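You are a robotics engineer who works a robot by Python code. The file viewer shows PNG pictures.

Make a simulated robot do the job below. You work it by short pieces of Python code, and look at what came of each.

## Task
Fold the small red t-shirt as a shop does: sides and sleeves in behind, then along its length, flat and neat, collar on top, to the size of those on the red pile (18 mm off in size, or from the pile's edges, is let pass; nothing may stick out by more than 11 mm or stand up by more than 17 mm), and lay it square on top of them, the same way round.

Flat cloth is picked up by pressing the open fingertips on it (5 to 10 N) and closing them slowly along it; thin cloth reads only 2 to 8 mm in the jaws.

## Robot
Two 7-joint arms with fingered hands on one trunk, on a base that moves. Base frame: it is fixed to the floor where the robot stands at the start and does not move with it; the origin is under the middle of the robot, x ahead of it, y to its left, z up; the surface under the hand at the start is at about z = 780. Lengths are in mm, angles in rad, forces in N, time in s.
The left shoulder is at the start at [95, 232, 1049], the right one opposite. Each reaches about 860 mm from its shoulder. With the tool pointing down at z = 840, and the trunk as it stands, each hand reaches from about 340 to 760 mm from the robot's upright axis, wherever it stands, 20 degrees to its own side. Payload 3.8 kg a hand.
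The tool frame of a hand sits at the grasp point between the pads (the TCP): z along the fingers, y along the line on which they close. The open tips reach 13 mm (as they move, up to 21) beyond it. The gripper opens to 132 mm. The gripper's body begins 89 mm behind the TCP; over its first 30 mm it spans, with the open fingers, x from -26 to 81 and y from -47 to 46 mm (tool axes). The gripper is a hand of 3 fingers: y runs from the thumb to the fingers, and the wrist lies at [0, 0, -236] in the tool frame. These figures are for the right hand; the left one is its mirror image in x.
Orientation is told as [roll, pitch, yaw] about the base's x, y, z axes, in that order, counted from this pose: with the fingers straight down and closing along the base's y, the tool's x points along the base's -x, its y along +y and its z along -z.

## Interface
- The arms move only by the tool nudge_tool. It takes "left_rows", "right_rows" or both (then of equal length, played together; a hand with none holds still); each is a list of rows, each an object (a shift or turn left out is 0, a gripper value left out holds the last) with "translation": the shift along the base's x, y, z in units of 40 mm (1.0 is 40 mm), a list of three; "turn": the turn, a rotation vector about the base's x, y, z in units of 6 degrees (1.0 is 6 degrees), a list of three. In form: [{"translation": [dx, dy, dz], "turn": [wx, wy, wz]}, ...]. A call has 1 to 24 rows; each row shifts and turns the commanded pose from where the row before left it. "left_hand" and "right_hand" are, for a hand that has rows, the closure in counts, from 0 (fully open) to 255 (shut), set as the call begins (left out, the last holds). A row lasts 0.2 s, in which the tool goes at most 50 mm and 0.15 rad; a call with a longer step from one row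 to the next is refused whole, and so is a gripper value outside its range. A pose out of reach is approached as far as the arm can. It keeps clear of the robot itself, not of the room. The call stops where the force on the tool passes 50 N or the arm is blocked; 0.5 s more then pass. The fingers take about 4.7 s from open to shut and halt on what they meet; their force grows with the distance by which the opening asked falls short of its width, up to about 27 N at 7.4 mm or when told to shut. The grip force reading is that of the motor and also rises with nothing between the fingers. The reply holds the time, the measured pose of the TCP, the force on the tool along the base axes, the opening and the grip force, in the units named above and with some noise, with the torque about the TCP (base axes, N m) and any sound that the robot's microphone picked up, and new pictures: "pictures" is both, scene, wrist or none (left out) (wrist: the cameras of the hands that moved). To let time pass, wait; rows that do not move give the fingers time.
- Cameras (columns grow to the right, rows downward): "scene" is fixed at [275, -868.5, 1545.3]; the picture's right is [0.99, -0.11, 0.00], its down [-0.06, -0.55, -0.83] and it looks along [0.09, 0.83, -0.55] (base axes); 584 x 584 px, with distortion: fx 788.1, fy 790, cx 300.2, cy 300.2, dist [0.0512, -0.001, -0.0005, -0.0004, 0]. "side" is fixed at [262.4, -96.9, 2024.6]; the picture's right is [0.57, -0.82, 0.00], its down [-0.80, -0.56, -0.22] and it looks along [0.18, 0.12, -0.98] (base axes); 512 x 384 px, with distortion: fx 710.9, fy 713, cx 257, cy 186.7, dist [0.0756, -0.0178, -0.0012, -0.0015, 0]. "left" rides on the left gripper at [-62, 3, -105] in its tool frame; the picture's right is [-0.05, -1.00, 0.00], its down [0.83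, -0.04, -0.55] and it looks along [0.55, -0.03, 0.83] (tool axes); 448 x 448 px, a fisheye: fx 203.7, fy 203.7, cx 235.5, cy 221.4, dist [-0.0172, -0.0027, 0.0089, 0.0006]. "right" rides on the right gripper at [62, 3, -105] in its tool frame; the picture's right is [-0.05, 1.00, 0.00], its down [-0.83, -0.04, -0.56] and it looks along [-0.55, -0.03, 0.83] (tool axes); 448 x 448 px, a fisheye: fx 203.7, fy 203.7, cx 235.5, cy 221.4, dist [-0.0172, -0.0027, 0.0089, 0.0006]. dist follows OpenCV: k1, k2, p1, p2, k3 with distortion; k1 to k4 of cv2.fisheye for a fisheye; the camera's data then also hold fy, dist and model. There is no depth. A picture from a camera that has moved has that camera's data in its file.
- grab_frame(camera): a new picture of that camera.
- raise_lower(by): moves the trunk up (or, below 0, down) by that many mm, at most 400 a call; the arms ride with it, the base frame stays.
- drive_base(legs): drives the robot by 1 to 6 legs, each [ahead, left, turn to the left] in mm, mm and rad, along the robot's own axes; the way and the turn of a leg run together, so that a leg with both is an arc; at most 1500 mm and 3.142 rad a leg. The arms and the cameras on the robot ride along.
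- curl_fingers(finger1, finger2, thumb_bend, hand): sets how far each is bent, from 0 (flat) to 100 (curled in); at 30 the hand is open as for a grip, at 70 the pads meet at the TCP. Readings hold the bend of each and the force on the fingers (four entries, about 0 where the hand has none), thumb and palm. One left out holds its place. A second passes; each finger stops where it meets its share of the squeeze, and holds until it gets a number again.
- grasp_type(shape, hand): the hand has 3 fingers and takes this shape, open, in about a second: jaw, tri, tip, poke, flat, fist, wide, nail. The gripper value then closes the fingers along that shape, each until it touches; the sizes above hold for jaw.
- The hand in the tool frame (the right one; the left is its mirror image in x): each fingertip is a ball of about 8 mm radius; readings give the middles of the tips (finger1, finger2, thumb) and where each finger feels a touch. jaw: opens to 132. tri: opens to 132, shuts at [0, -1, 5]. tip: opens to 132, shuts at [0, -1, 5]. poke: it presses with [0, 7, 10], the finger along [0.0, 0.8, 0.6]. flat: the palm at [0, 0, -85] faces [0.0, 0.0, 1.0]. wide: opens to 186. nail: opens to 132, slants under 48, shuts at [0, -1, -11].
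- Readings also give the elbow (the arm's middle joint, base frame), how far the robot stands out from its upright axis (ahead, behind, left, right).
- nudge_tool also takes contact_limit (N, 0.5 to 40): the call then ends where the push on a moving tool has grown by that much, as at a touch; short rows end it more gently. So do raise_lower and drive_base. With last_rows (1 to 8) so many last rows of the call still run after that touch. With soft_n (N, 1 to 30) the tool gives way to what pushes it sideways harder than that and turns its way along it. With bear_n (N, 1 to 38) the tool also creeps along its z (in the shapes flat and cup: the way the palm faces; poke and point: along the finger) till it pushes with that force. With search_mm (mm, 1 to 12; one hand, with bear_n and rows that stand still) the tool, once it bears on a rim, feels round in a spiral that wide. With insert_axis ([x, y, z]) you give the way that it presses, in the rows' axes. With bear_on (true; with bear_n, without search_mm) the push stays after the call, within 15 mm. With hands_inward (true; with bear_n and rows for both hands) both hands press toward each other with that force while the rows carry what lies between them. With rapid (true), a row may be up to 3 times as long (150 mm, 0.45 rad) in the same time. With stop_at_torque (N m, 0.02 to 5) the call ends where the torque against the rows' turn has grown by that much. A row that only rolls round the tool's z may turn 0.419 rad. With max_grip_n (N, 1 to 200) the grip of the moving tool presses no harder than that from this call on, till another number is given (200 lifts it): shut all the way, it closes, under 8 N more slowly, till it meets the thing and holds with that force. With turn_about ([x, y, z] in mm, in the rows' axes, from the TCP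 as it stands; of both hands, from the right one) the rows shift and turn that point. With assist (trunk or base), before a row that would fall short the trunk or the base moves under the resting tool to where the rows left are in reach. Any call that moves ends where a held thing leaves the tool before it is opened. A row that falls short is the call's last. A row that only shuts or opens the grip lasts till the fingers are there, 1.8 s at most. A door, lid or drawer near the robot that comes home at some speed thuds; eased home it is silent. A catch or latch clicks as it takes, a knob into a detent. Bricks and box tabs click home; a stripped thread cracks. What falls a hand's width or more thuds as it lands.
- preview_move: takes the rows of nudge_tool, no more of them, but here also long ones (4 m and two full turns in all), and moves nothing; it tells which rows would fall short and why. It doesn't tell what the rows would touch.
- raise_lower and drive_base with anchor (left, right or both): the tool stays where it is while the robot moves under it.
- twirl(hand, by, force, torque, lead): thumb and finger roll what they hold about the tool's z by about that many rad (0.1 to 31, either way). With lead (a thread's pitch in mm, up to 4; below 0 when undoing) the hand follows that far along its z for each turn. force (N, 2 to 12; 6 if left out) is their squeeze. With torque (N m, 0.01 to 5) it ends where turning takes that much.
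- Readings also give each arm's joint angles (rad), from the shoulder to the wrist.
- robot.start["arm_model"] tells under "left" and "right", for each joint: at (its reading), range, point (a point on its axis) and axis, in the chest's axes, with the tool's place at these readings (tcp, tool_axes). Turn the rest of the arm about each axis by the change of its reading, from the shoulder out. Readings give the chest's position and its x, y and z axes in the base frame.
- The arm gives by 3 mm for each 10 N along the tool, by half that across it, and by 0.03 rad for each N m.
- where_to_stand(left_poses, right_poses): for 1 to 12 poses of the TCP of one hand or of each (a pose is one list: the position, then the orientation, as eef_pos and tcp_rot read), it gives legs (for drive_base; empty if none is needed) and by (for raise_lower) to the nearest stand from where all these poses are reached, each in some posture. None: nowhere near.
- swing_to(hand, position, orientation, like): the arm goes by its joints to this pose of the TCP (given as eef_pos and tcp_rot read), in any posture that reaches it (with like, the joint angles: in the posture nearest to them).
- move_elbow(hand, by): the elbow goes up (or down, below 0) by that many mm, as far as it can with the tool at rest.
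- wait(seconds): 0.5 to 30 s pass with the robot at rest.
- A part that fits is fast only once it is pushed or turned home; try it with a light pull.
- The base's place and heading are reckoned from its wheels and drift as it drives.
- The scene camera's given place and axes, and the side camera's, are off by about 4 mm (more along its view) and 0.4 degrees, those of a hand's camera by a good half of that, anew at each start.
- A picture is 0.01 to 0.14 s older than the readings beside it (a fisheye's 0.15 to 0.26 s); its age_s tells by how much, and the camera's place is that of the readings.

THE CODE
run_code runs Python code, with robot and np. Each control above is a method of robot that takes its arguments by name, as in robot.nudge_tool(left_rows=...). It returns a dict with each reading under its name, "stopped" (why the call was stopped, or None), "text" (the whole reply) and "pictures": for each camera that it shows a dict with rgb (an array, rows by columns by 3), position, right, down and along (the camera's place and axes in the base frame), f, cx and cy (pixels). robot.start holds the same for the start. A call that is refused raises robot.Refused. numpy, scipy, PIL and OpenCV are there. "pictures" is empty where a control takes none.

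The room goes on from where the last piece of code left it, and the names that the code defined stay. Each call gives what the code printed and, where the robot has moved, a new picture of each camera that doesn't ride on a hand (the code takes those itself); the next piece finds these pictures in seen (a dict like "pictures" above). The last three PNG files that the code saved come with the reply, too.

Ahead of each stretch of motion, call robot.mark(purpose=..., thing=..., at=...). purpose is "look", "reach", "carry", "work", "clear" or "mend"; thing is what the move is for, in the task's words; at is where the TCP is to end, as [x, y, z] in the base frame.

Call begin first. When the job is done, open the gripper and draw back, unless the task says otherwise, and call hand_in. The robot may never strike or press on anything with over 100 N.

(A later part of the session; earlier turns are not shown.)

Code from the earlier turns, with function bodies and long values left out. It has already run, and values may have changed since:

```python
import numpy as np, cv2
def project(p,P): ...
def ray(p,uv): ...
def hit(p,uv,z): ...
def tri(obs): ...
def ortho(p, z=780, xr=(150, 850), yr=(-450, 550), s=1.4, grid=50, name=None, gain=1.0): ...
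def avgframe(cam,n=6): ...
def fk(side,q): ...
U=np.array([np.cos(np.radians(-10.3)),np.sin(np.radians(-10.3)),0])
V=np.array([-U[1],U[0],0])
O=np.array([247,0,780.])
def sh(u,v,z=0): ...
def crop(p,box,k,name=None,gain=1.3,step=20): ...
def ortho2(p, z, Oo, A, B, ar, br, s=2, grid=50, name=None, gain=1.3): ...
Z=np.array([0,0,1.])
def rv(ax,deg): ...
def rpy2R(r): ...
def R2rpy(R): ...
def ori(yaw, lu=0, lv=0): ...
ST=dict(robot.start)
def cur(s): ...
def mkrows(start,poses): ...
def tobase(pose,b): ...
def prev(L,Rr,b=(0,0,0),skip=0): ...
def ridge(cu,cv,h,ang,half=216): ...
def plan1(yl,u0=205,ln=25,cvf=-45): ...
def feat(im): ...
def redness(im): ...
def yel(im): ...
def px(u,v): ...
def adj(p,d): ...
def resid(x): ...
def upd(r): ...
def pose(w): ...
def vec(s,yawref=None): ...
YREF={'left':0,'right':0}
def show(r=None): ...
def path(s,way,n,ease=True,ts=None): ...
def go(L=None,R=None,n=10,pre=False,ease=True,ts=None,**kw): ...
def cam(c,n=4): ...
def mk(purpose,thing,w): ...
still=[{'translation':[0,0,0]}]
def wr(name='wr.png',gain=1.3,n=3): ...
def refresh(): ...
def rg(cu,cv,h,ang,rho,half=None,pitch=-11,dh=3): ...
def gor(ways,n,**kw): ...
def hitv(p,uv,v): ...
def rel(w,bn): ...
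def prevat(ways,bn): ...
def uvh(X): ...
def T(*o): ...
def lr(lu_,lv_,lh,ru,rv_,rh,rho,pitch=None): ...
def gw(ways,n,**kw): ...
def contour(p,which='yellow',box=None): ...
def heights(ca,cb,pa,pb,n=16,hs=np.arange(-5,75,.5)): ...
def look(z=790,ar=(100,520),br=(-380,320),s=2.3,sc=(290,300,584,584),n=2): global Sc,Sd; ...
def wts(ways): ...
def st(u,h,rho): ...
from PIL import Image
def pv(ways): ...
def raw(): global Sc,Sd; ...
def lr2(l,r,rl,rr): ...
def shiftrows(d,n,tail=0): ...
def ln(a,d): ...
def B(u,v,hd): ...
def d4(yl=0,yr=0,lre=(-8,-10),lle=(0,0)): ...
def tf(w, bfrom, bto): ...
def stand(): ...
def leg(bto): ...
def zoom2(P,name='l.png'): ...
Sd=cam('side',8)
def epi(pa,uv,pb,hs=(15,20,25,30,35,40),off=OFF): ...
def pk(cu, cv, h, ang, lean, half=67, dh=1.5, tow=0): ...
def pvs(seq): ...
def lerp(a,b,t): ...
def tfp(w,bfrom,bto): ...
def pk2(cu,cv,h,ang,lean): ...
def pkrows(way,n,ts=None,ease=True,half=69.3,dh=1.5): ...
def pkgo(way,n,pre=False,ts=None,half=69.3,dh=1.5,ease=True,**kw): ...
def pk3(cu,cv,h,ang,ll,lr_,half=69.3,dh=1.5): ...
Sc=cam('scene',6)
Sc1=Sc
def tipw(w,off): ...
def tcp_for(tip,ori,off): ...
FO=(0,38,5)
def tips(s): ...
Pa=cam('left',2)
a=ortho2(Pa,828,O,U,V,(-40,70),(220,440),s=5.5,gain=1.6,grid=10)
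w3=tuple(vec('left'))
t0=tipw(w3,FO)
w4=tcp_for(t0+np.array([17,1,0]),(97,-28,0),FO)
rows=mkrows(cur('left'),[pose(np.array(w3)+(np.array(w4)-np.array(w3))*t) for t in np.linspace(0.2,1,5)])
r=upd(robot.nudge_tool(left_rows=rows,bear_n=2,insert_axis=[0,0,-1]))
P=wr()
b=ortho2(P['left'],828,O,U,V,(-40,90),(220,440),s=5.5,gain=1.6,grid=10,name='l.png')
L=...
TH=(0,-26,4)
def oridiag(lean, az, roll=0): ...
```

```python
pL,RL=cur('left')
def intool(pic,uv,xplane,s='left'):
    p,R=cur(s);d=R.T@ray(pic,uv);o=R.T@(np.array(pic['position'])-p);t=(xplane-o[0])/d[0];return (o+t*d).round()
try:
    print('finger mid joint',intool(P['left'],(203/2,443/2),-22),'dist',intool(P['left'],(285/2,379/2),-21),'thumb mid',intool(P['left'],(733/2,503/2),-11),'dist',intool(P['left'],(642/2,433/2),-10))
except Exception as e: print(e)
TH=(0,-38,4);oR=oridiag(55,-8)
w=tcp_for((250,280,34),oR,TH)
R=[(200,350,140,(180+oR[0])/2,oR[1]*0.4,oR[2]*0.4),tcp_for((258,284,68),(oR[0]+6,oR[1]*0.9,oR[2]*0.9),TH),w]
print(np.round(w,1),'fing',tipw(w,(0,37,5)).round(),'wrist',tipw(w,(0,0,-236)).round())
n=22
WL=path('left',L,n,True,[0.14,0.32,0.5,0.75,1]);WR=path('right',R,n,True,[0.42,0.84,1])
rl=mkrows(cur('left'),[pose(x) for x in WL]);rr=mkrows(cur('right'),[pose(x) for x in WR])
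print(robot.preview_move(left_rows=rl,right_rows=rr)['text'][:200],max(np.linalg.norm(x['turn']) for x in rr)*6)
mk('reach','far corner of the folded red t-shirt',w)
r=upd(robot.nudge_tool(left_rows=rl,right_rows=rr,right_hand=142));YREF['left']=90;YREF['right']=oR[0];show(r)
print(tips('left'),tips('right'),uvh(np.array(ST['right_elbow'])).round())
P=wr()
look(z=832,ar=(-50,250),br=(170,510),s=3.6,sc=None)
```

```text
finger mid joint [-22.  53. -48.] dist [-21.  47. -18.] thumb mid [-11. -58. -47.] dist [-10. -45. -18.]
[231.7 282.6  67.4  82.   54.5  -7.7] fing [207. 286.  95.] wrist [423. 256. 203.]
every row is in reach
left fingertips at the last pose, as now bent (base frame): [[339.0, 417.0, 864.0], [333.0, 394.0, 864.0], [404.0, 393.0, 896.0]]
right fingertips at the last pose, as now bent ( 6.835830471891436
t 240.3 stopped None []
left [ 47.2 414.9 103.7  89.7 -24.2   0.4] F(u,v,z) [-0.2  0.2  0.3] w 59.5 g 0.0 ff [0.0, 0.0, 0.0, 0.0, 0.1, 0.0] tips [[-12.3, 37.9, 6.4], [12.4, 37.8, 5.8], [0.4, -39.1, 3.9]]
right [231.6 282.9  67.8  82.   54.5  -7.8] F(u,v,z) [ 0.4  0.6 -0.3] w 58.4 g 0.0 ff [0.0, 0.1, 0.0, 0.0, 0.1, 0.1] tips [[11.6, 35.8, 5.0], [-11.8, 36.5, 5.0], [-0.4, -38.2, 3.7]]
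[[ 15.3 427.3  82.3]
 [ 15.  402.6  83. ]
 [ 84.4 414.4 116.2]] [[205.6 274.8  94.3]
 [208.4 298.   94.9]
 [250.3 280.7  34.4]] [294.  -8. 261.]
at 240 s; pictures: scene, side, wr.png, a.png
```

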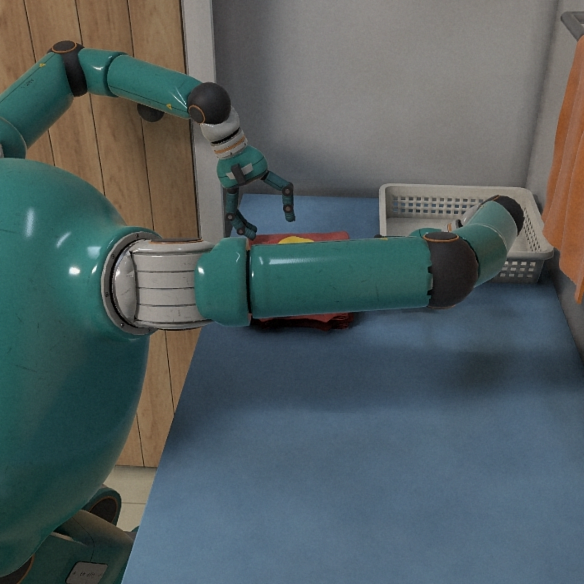

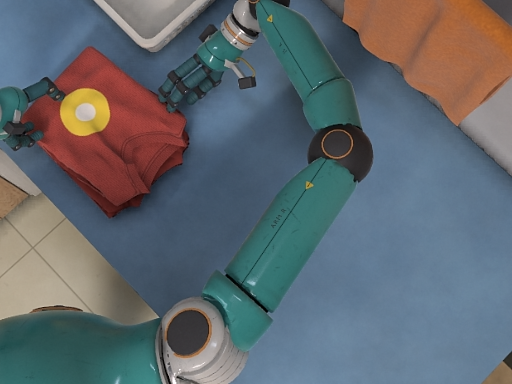

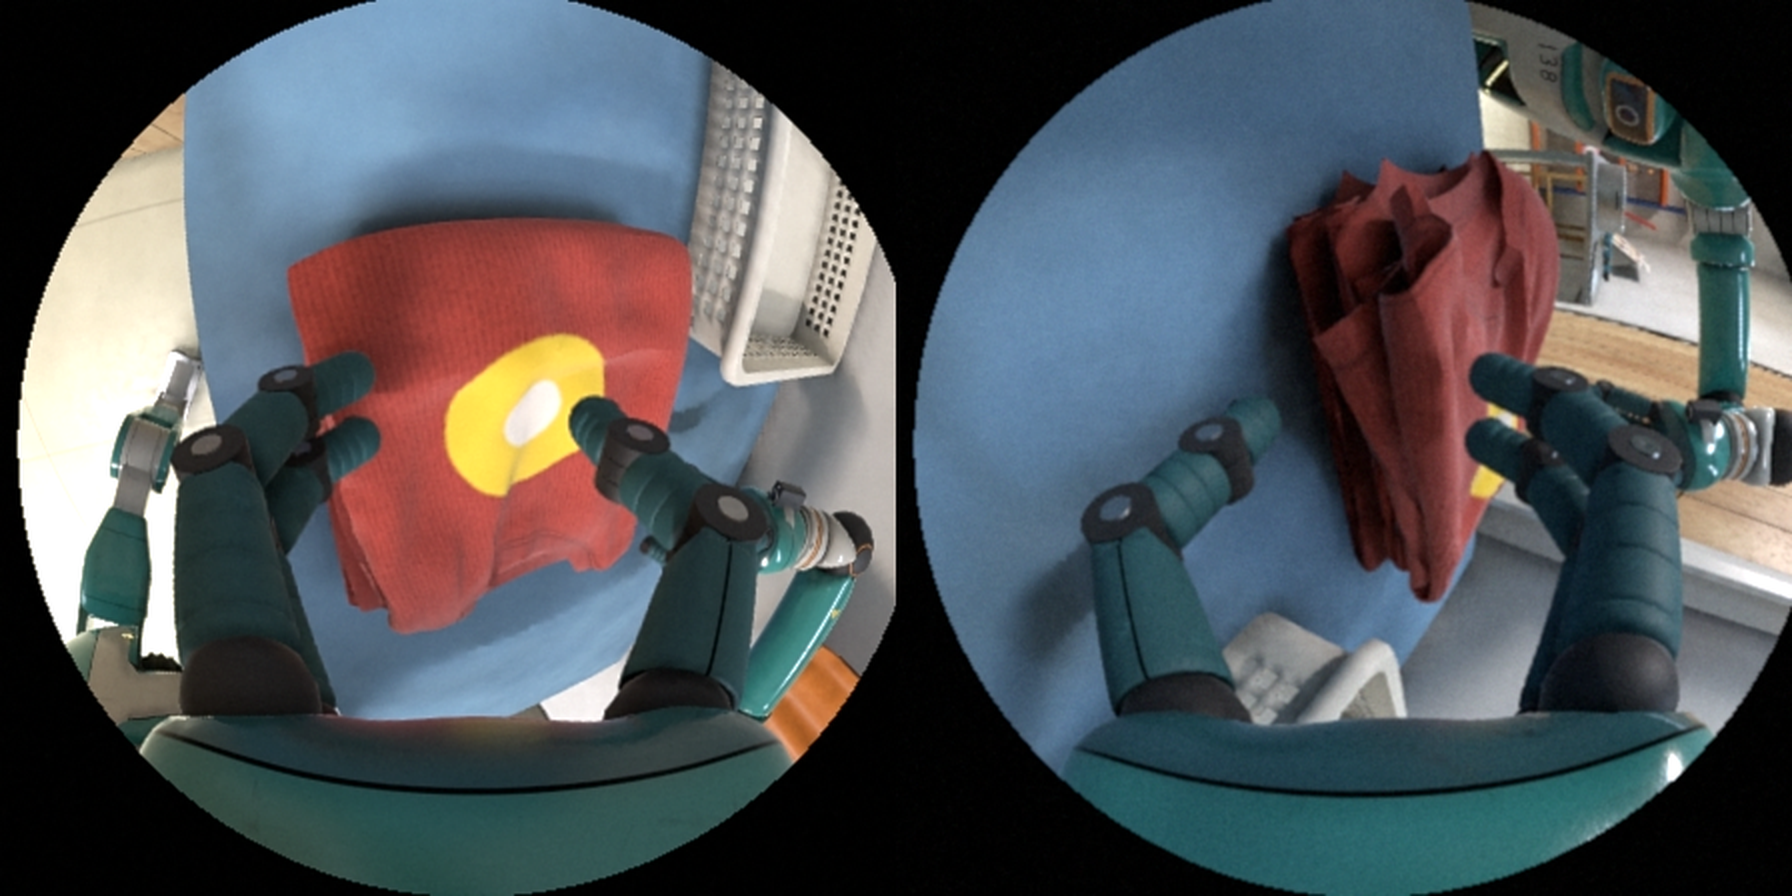

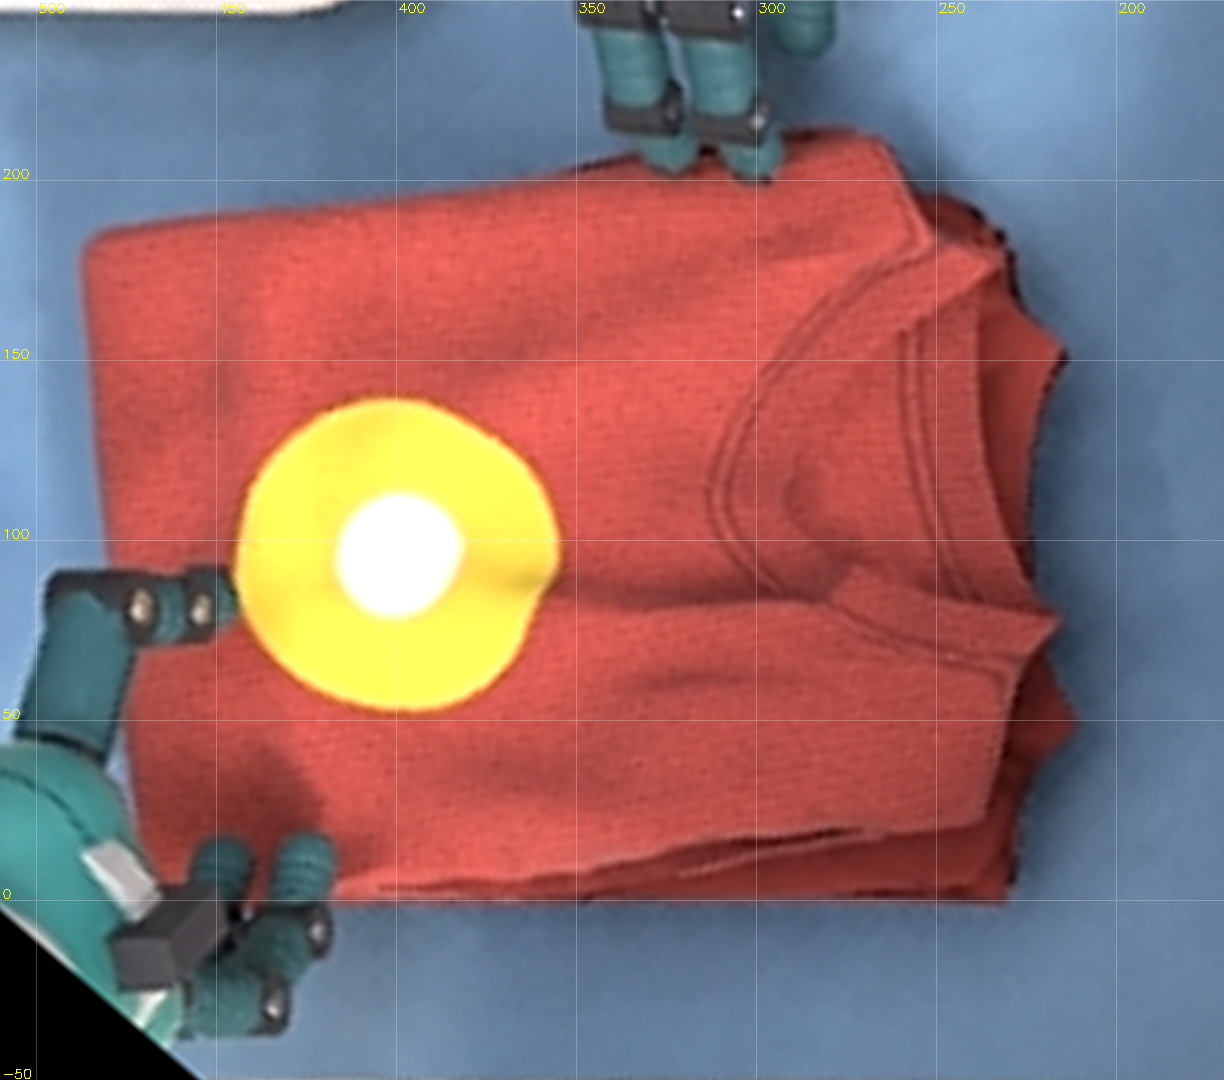

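```python
def virt(p,target,fov=60,size=(1400,800),name='v.png',gain=1.6,marks=()):
    c=np.array(p['position']);f=sh(*target)-c;f/=np.linalg.norm(f);rt=np.cross(f,Z);rt/=np.linalg.norm(rt);dn=np.cross(f,rt)
    W,H=size;F=W/2/np.tan(np.radians(fov/2));x,y=np.meshgrid(np.arange(W)-W/2,np.arange(H)-H/2)
    D=f+x[...,None]/F*rt+y[...,None]/F*dn
    uv=project(p,c+100*D).astype(np.float32)
    im=np.clip(cv2.remap(p['rgb'],uv[...,0],uv[...,1],cv2.INTER_CUBIC).astype(float)*gain,0,255).astype(np.uint8)
    def pr(q):
        d=sh(*q)-c;return int(W/2+F*(d@rt)/(d@f)),int(H/2+F*(d@dn)/(d@f))
    for m in marks:
        if len(m)==2:
            cv2.line(im,pr(m[0]),pr(m[1]),(0,255,0),1)
        else:
            cv2.circle(im,pr(m),3,(0,255,255),-1);cv2.putText(im,str(tuple(m)),pr(m),0,0.4,(0,255,255),1)
    if name: Image.fromarray(im).save(name)
    def back(px): return project(p,c+100*(f+(px[0]-W/2)/F*rt+(px[1]-H/2)/F*dn))
    return back
Pr=cam('right',8);Pl=cam('left',4);P2={'left':Pl,'right':Pr}
print(uvh(np.array(Pr['position'])).round())
bk=virt(Pr,(185,290,50),fov=85,size=(1600,900),gain=2.2)
```

```text
[306. 210. 129.]
at 240 s; pictures: v.png
```

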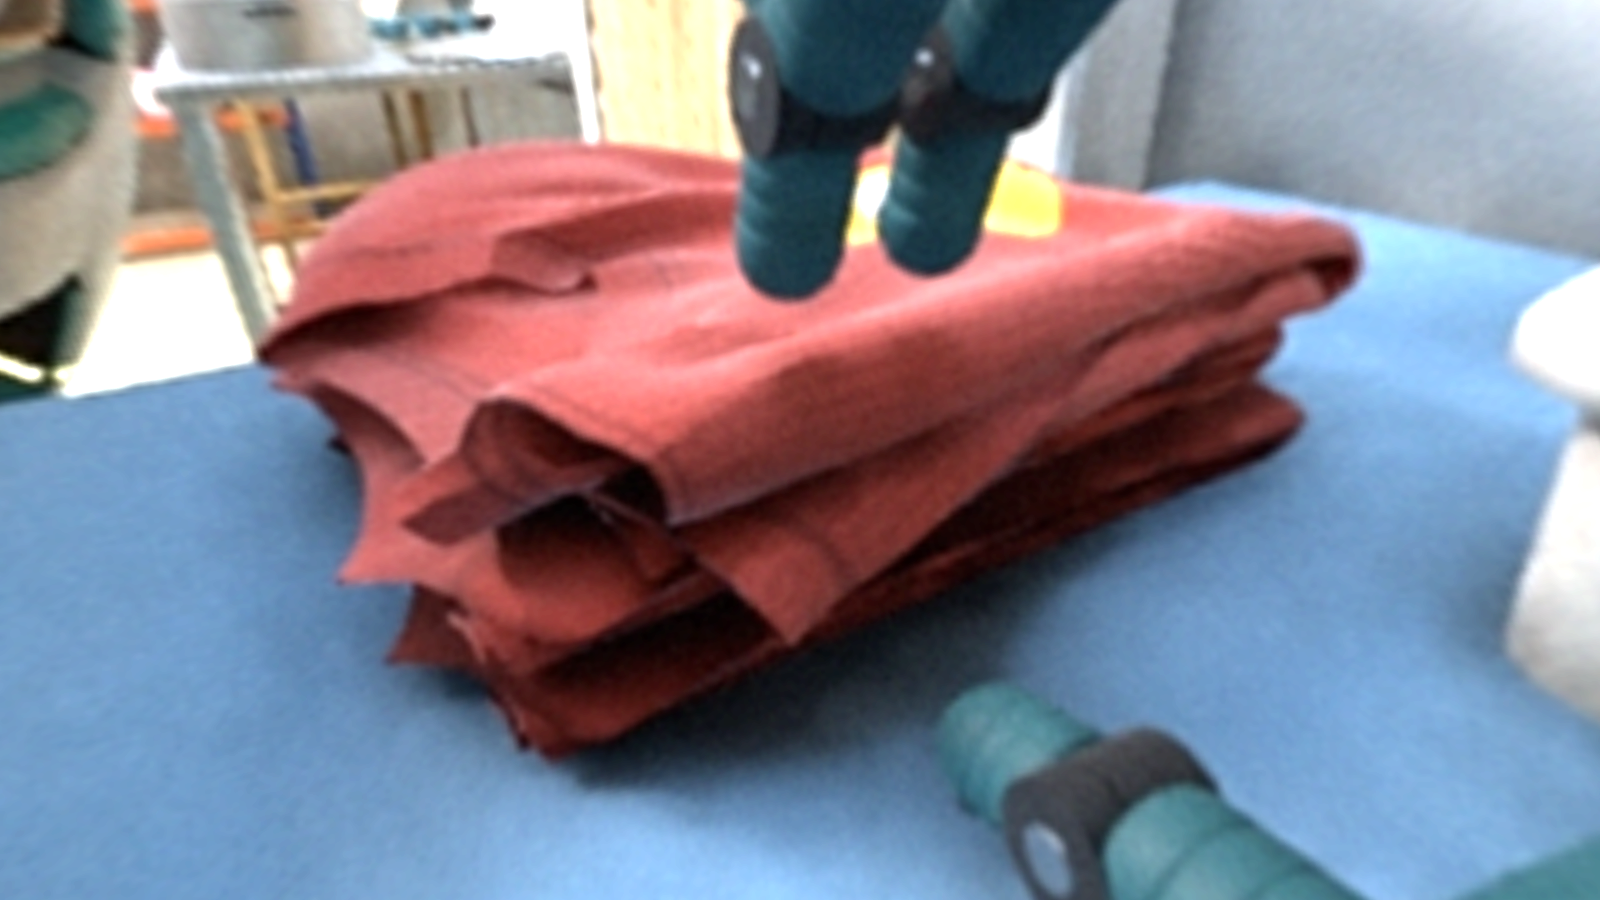

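```python
Pr=cam('right',24)
Pg=dict(Pr);Pg['rgb']=(255*(np.clip(Pr['rgb'].astype(float)/110,0,1))**0.6).astype(np.float32)
bk=virt(Pg,(200,275,48),fov=42,size=(1500,1000),gain=1.0,name='v.png')
Sc=cam('scene',4)
Sg=dict(Sc1);crop(Sc1,(315,275,375,325),20,'s.png',gain=3.0,step=1000)
print(Pr['rgb'].dtype)
```

```text
uint8
at 240 s; pictures: v.png, s.png
```

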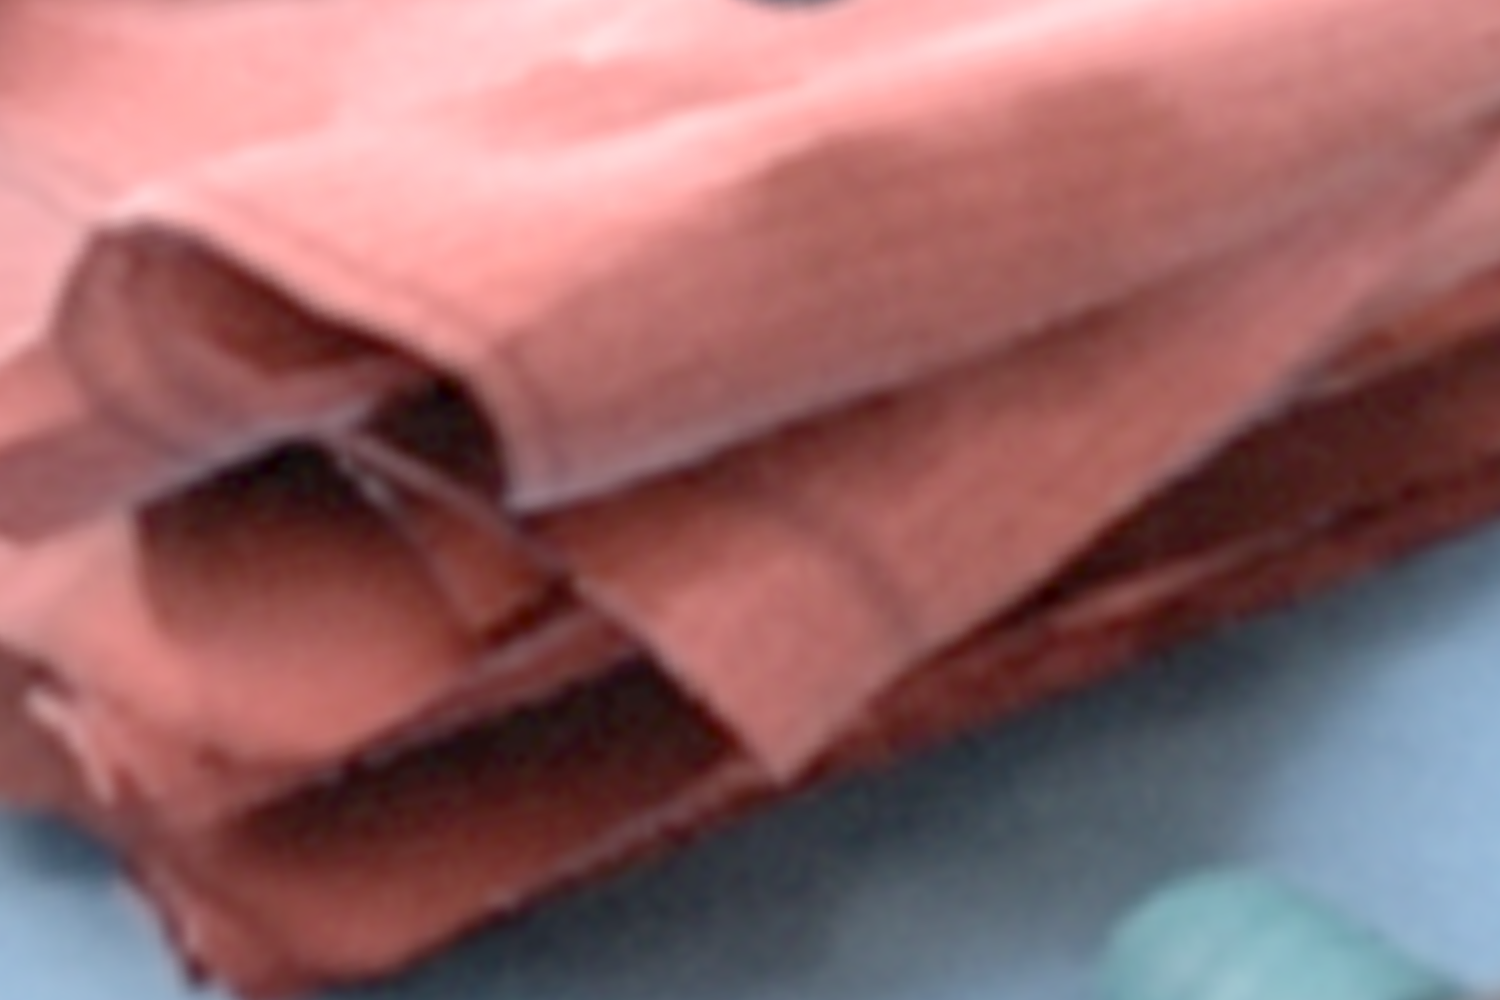

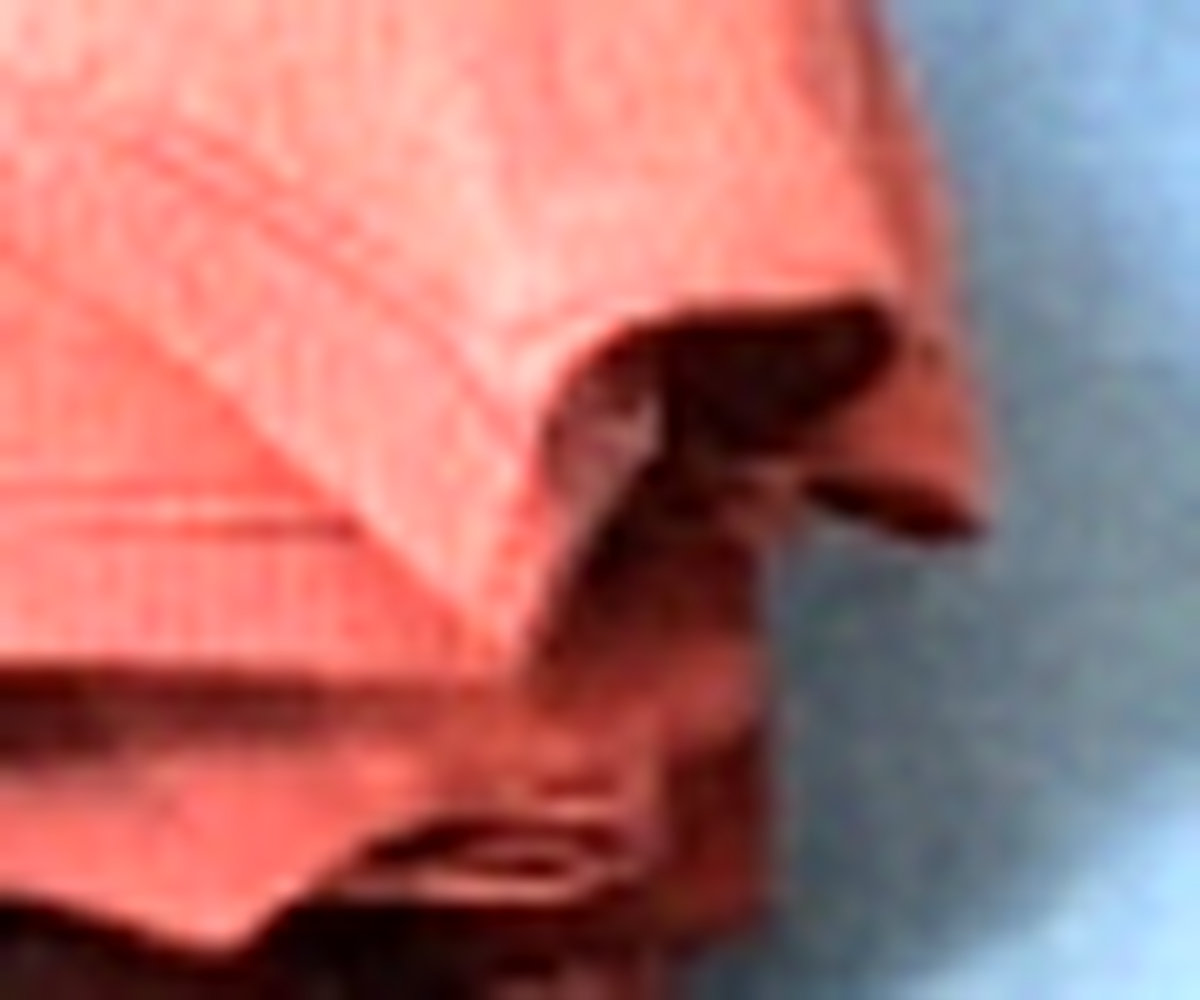

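```python
S1=lambda x,y:(315+x/20-0.5+0.5,275+y/20-0.5+0.5)
def sidepx(u,v,z=832): 
    q=sh(u,v,0);q[2]=z;return project(Sd,q)
print('flip corner',T((Pr,bk((785,780))),(Sc1,S1(985,528))),T((Pr,bk((785,780))),(Sd,sidepx(215,272))))
print('fold1 corner',T((Pr,bk((485,640))),(Sc1,S1(775,540))))
print('shoulder top',T((Pr,bk((130,215))),(Sc1,S1(610,325))),'tube outer',T((Pr,bk((480,375))),(Sc1,S1(890,295))))
print('far tip',T((Pr,bk((10,540))),(Sc1,S1(520,680))))
for nm,px in(('fold1',(485,640)),('fold1b',(565,585)),('fold2',(330,435)),('piletop edge',(470,690)),('pile hem edge',(500,715)),('tube low',(510,515)),('flip mid',(1060,575)),('flip root',(1300,385))):
    print(nm,[uvh(hit(Pr,bk(px),780+h)).round().tolist() for h in(30,35,40,45,50,55)])
```

```text
flip corner (array([218.8, 266.7,  40.2]), array([1.9, 1.9])) (array([216.2, 272.7,  35.5]), array([4.4, 4.4]))
fold1 corner (array([201.1, 252.8,  46.9]), array([2.2, 2.2]))
shoulder top (array([186.2, 237.2,  77.4]), array([1.9, 1.9])) tube outer (array([209.1, 250.9,  72.6]), array([2., 2.]))
far tip (array([179.9, 225.5,  51.4]), array([1., 1.]))
fold1 [[183.0, 259.0, 30.0], [189.0, 257.0, 35.0], [196.0, 254.0, 40.0], [202.0, 252.0, 45.0], [208.0, 249.0, 50.0], [214.0, 247.0, 55.0]]
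fold1b [[180.0, 269.0, 30.0], [186.0, 266.0, 35.0], [192.0, 263.0, 40.0], [199.0, 260.0, 45.0], [205.0, 257.0, 50.0], [212.0, 254.0, 55.0]]
fold2 [[145.0, 261.0, 30.0], [153.0, 258.0, 35.0], [161.0, 255.0, 40.0], [169.0, 253.0, 45.0], [177.0, 250.0, 50.0], [186.0, 248.0, 55.0]]
piletop edge [[189.0, 255.0, 30.0], [194.0, 253.0, 35.0], [200.0, 251.0, 40.0], [206.0, 248.0, 45.0], [212.0, 246.0, 50.0], [218.0, 244.0, 55.0]]
pile hem edge [[193.0, 256.0, 30.0], [198.0, 254.0, 35.0], [204.0, 251.0, 40.0], [210.0, 249.0, 45.0], [216.0, 247.0, 50.0], [221.0, 244.0, 55.0]]
tube low [[167.0, 269.0, 30.0], [174.0, 266.0, 35.0], [181.0, 263.0, 40.0], [188.0, 260.0, 45.0], [195.0, 257.0, 50.0], [202.0, 254.0, 55.0]]
flip mid [[201.0, 306.0, 30.0], [206.0, 302.0, 35.0], [212.0, 297.0, 40.0], [217.0, 292.0, 45.0], [222.0, 287.0, 50.0], [228.0, 282.0, 55.0]]
flip root [[187.0, 349.0, 30.0], [193.0, 342.0, 35.0], [199.0, 335.0, 40.0], [205.0, 328.0, 45.0], [211.0, 321.0, 50.0], [217.0, 314.0, 55.0]]
at 240 s; pictures: none, as the robot has not moved
```

```python
R=[tcp_for(t,oR,TH) for t in((226,277,26),(210.5,275,28),(208,275,46))]
L=[tcp_for((16,415,65),(90,-24,0),FO)]
mk('reach','far corner of the folded red t-shirt',R[-1])
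go(L,R,10,ts=None,contact_limit=6) if False else None
n=10
WL=path('left',L,n);WR=path('right',R,n,True,[0.35,0.65,1])
r=upd(robot.nudge_tool(left_rows=mkrows(cur('left'),[pose(x) for x in WL]),right_rows=mkrows(cur('right'),[pose(x) for x in WR])));show(r)
print(tips('left'),tips('right'))
Pr=cam('right',8)
Pg=dict(Pr);Pg['rgb']=(255*(np.clip(Pr['rgb'].astype(float)/130,0,1))**0.7).astype(np.float32)
bk=virt(Pg,(195,280,55),fov=75,size=(1500,950),gain=1.0,name='v.png')
```

```text
t 242.7 stopped None []
left [ 48.6 415.7  84.9  90.2 -24.2  -0.4] F(u,v,z) [-0.2  0.4  0.7] w 59.5 g 0.0 ff [0.0, 0.0, 0.0, 0.0, 0.0, 0.0] tips [[-12.3, 37.9, 6.4], [12.4, 37.8, 5.8], [0.4, -39.1, 3.9]]
right [190.4 277.4  79.1  82.1  54.5  -7.7] F(u,v,z) [ 0.3  0.5 -0.5] w 58.4 g 0.1 ff [0.0, 0.0, 0.0, 0.1, 0.0, 0.0] tips [[11.6, 35.8, 5.0], [-11.8, 36.5, 5.0], [-0.4, -38.2, 3.7]]
[[ 16.6 427.9  63.6]
 [ 16.5 403.2  64. ]
 [ 85.8 415.4  97.4]] [[164.4 269.3 105.5]
 [167.2 292.5 106.2]
 [209.1 275.3  45.7]]
at 243 s; pictures: scene, side, v.png
```

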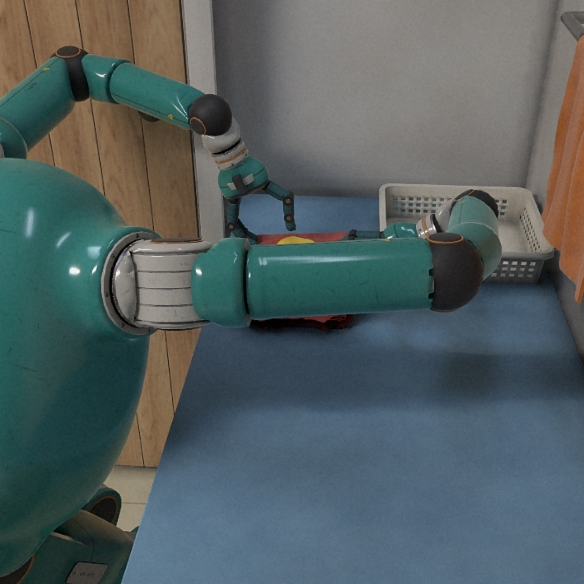

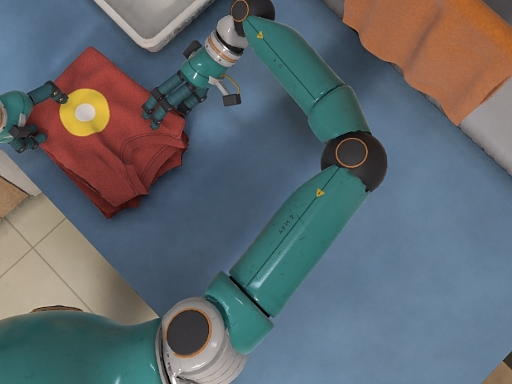

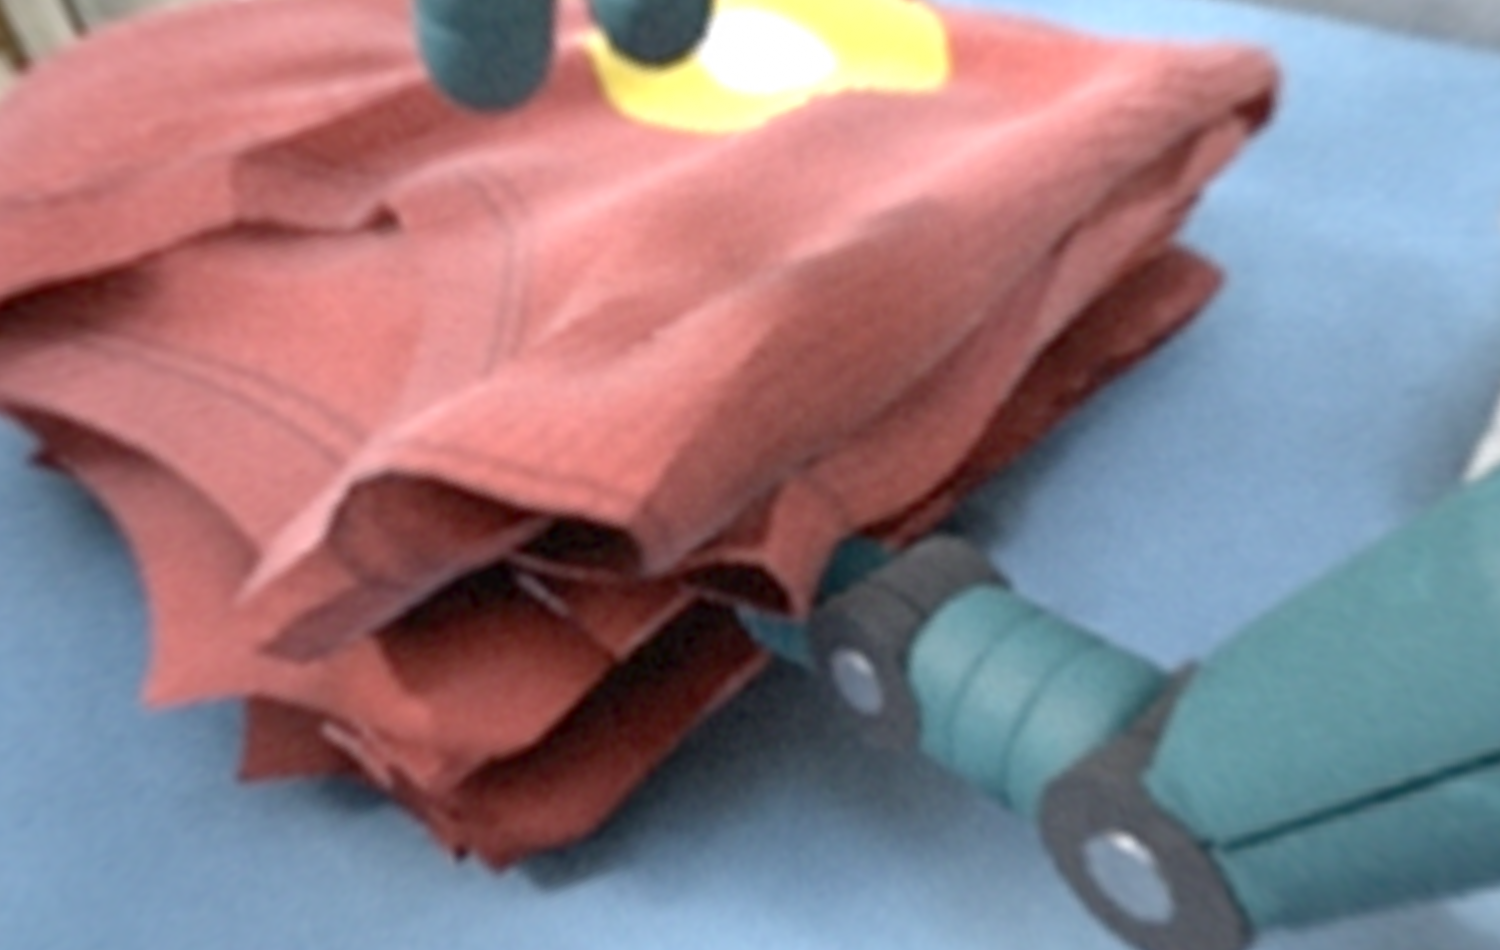

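```python
w=tcp_for((208,275,49),oR,(0,-11,4))
mk('reach','far corner of the folded red t-shirt',w)
d=sh(*w[:3])-cur('right')[0];print(d.round(1))
r=upd(robot.nudge_tool(right_rows=still+shiftrows(d,9,3),left_rows=shiftrows(-Z*2.0,2,11),right_hand=255,max_grip_n=9));show(r)
print(tips('left'),tips('right'))
def rview(t=(195,280,55),fov=75,name='v.png',cam_='right',top=130,n=8):
    global bk,Pr
    Pr=cam(cam_,n);Pg=dict(Pr);Pg['rgb']=(255*(np.clip(Pr['rgb'].astype(float)/top,0,1))**0.7).astype(np.float32)
    bk=virt(Pg,t,fov=fov,size=(1500,950),gain=1.0,name=name)
rview();Pr_a=Pr
look(z=832,ar=(-50,250),br=(170,510),s=3.6,sc=None)
```

```text
[ 14.   -4.6 -18.8]
t 245.8 stopped None []
left [ 48.2 415.7  83.3  90.2 -24.2  -0.4] F(u,v,z) [-0.1  0.4  0.8] w 59.1 g 0.0 ff [0.0, 0.0, 0.1, 0.0, 0.2, 0.1] tips [[-12.3, 37.9, 6.4], [11.7, 37.3, 5.5], [0.4, -39.1, 3.9]]
right [204.7 275.6  60.1  82.   54.6  -7.8] F(u,v,z) [-0.4  0.7  2.3] w 22.4 g 0.0 ff [0.1, 0.0, 0.0, 0.0, 0.0, 0.1] tips [[12.1, 4.9, 5.8], [-12.0, 6.4, 5.5], [-0.2, -35.3, 3.3]]
[[ 16.3 428.   62. ]
 [ 16.5 404.   62.9]
 [ 85.5 415.4  95.8]] [[195.5 264.7  60.8]
 [198.3 288.7  62.2]
 [222.1 273.5  29.3]]
at 247 s; pictures: scene, side, v.png, a.png
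```

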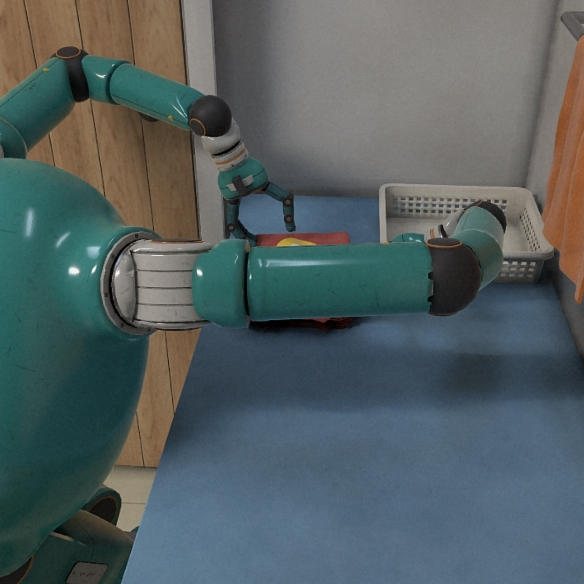

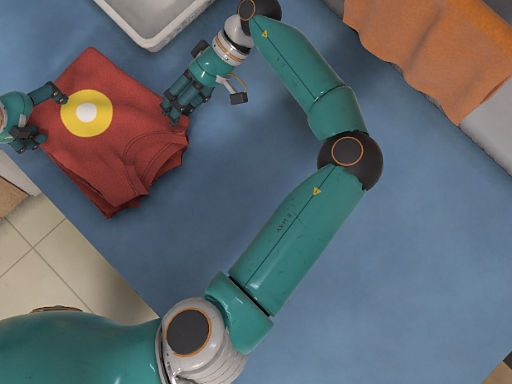

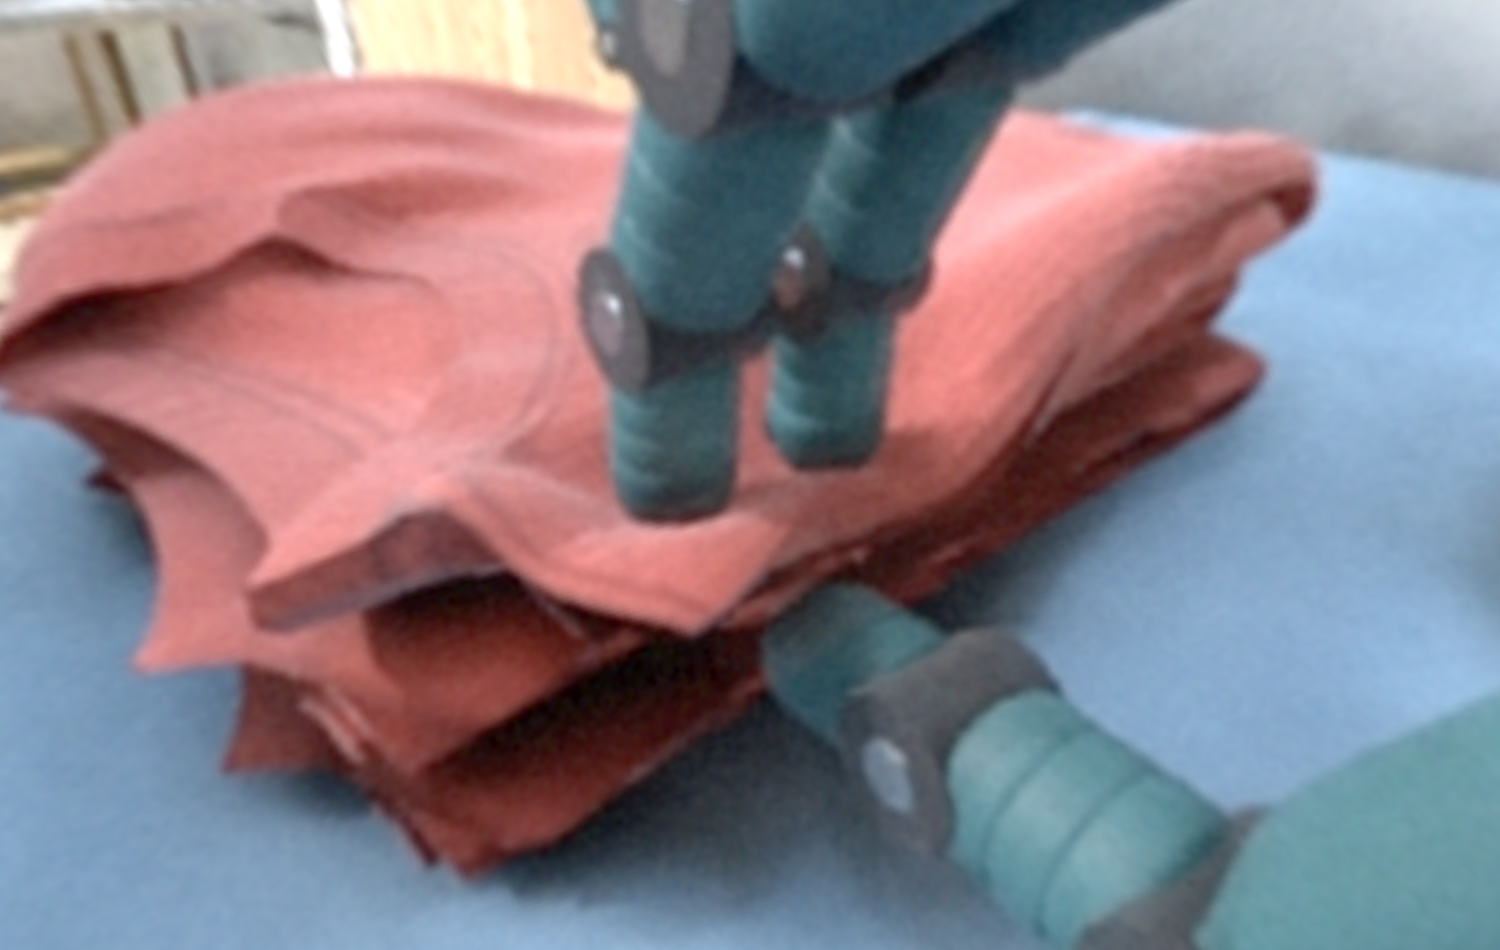

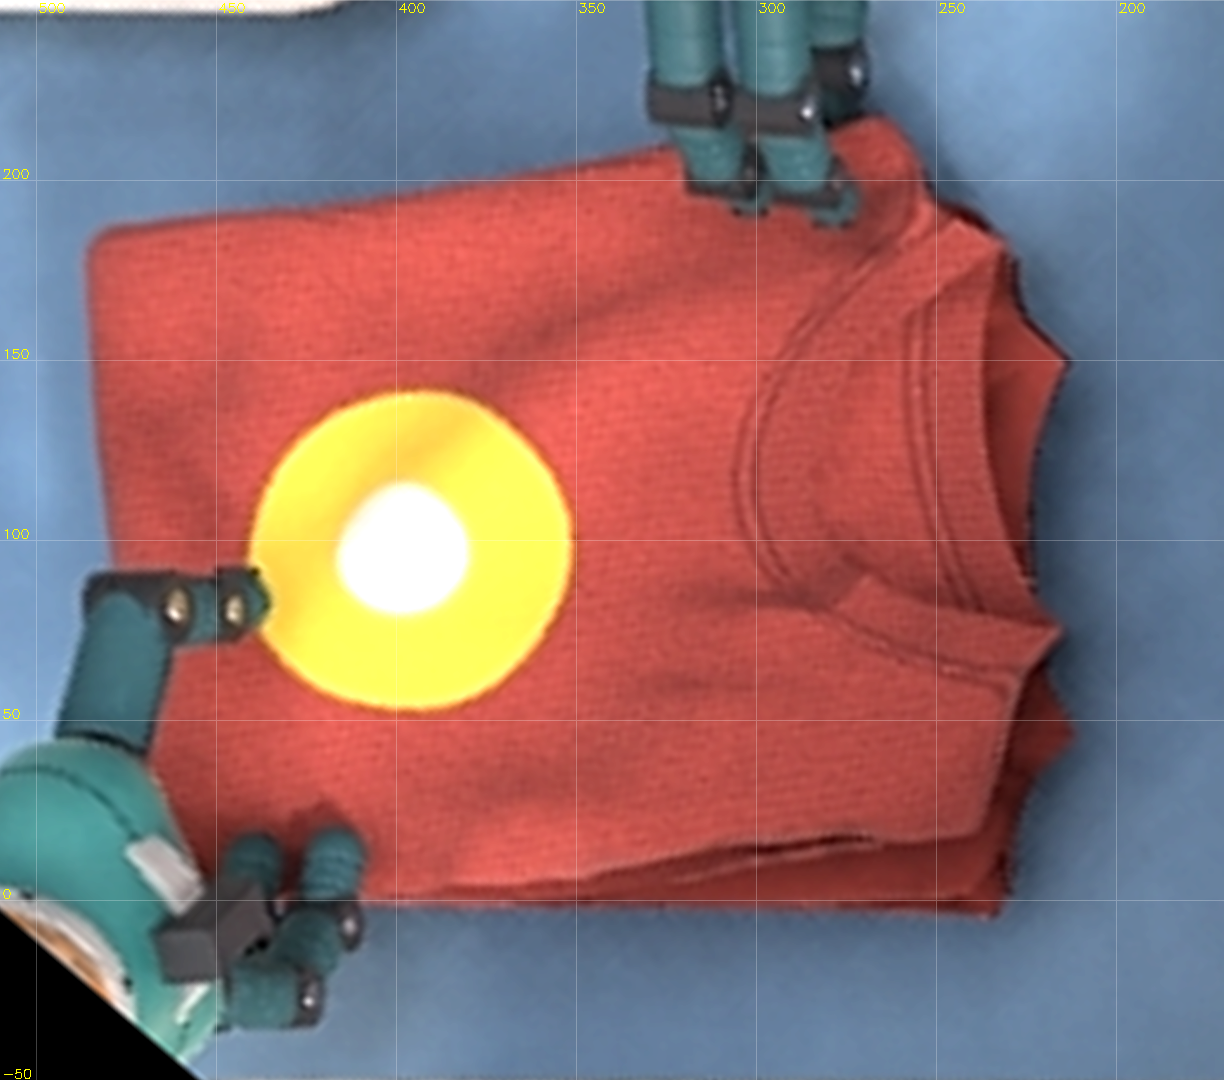

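```python
r=upd(robot.nudge_tool(right_rows=shiftrows(Z*4+U*1,2,7),right_hand=255,max_grip_n=9));show(r)
print(tips('left'),tips('right'));print([l for l in r['text'].split('\n') if 'bend' in l or 'touch' in l][:6])
rview();Pr_a=Pr
look(z=832,ar=(-50,250),br=(170,510),s=3.6,sc=None)
```

```text
t 248.5 stopped None []
left [ 48.1 415.7  83.3  90.2 -24.2  -0.4] F(u,v,z) [-0.1  0.3  0.8] w 59.1 g 0.0 ff [0.0, 0.0, 0.0, 0.1, 0.0, 0.0] tips [[-12.3, 37.9, 6.4], [11.7, 37.3, 5.5], [0.4, -39.1, 3.9]]
right [205.1 275.4  65.   82.2  54.6  -7.8] F(u,v,z) [-0.9  1.3  2.5] w 8.4 g 8.9 ff [0.0, 0.0, 0.0, 0.0, 0.1, 0.0] tips [[11.9, -1.7, 5.2], [-12.6, 0.1, 4.6], [0.2, -23.0, 2.4]]
[[ 16.2 428.   62. ]
 [ 16.4 404.   62.9]
 [ 85.4 415.4  95.8]] [[200.1 264.1  60.6]
 [203.  288.4  62.5]
 [216.1 273.7  44.7]]
['left_bend: [52.0, 52.0, 52.0]', 'right_bend: [73.0, 73.0, 60.0]']
at 249 s; pictures: scene, side, v.png, a.png
```

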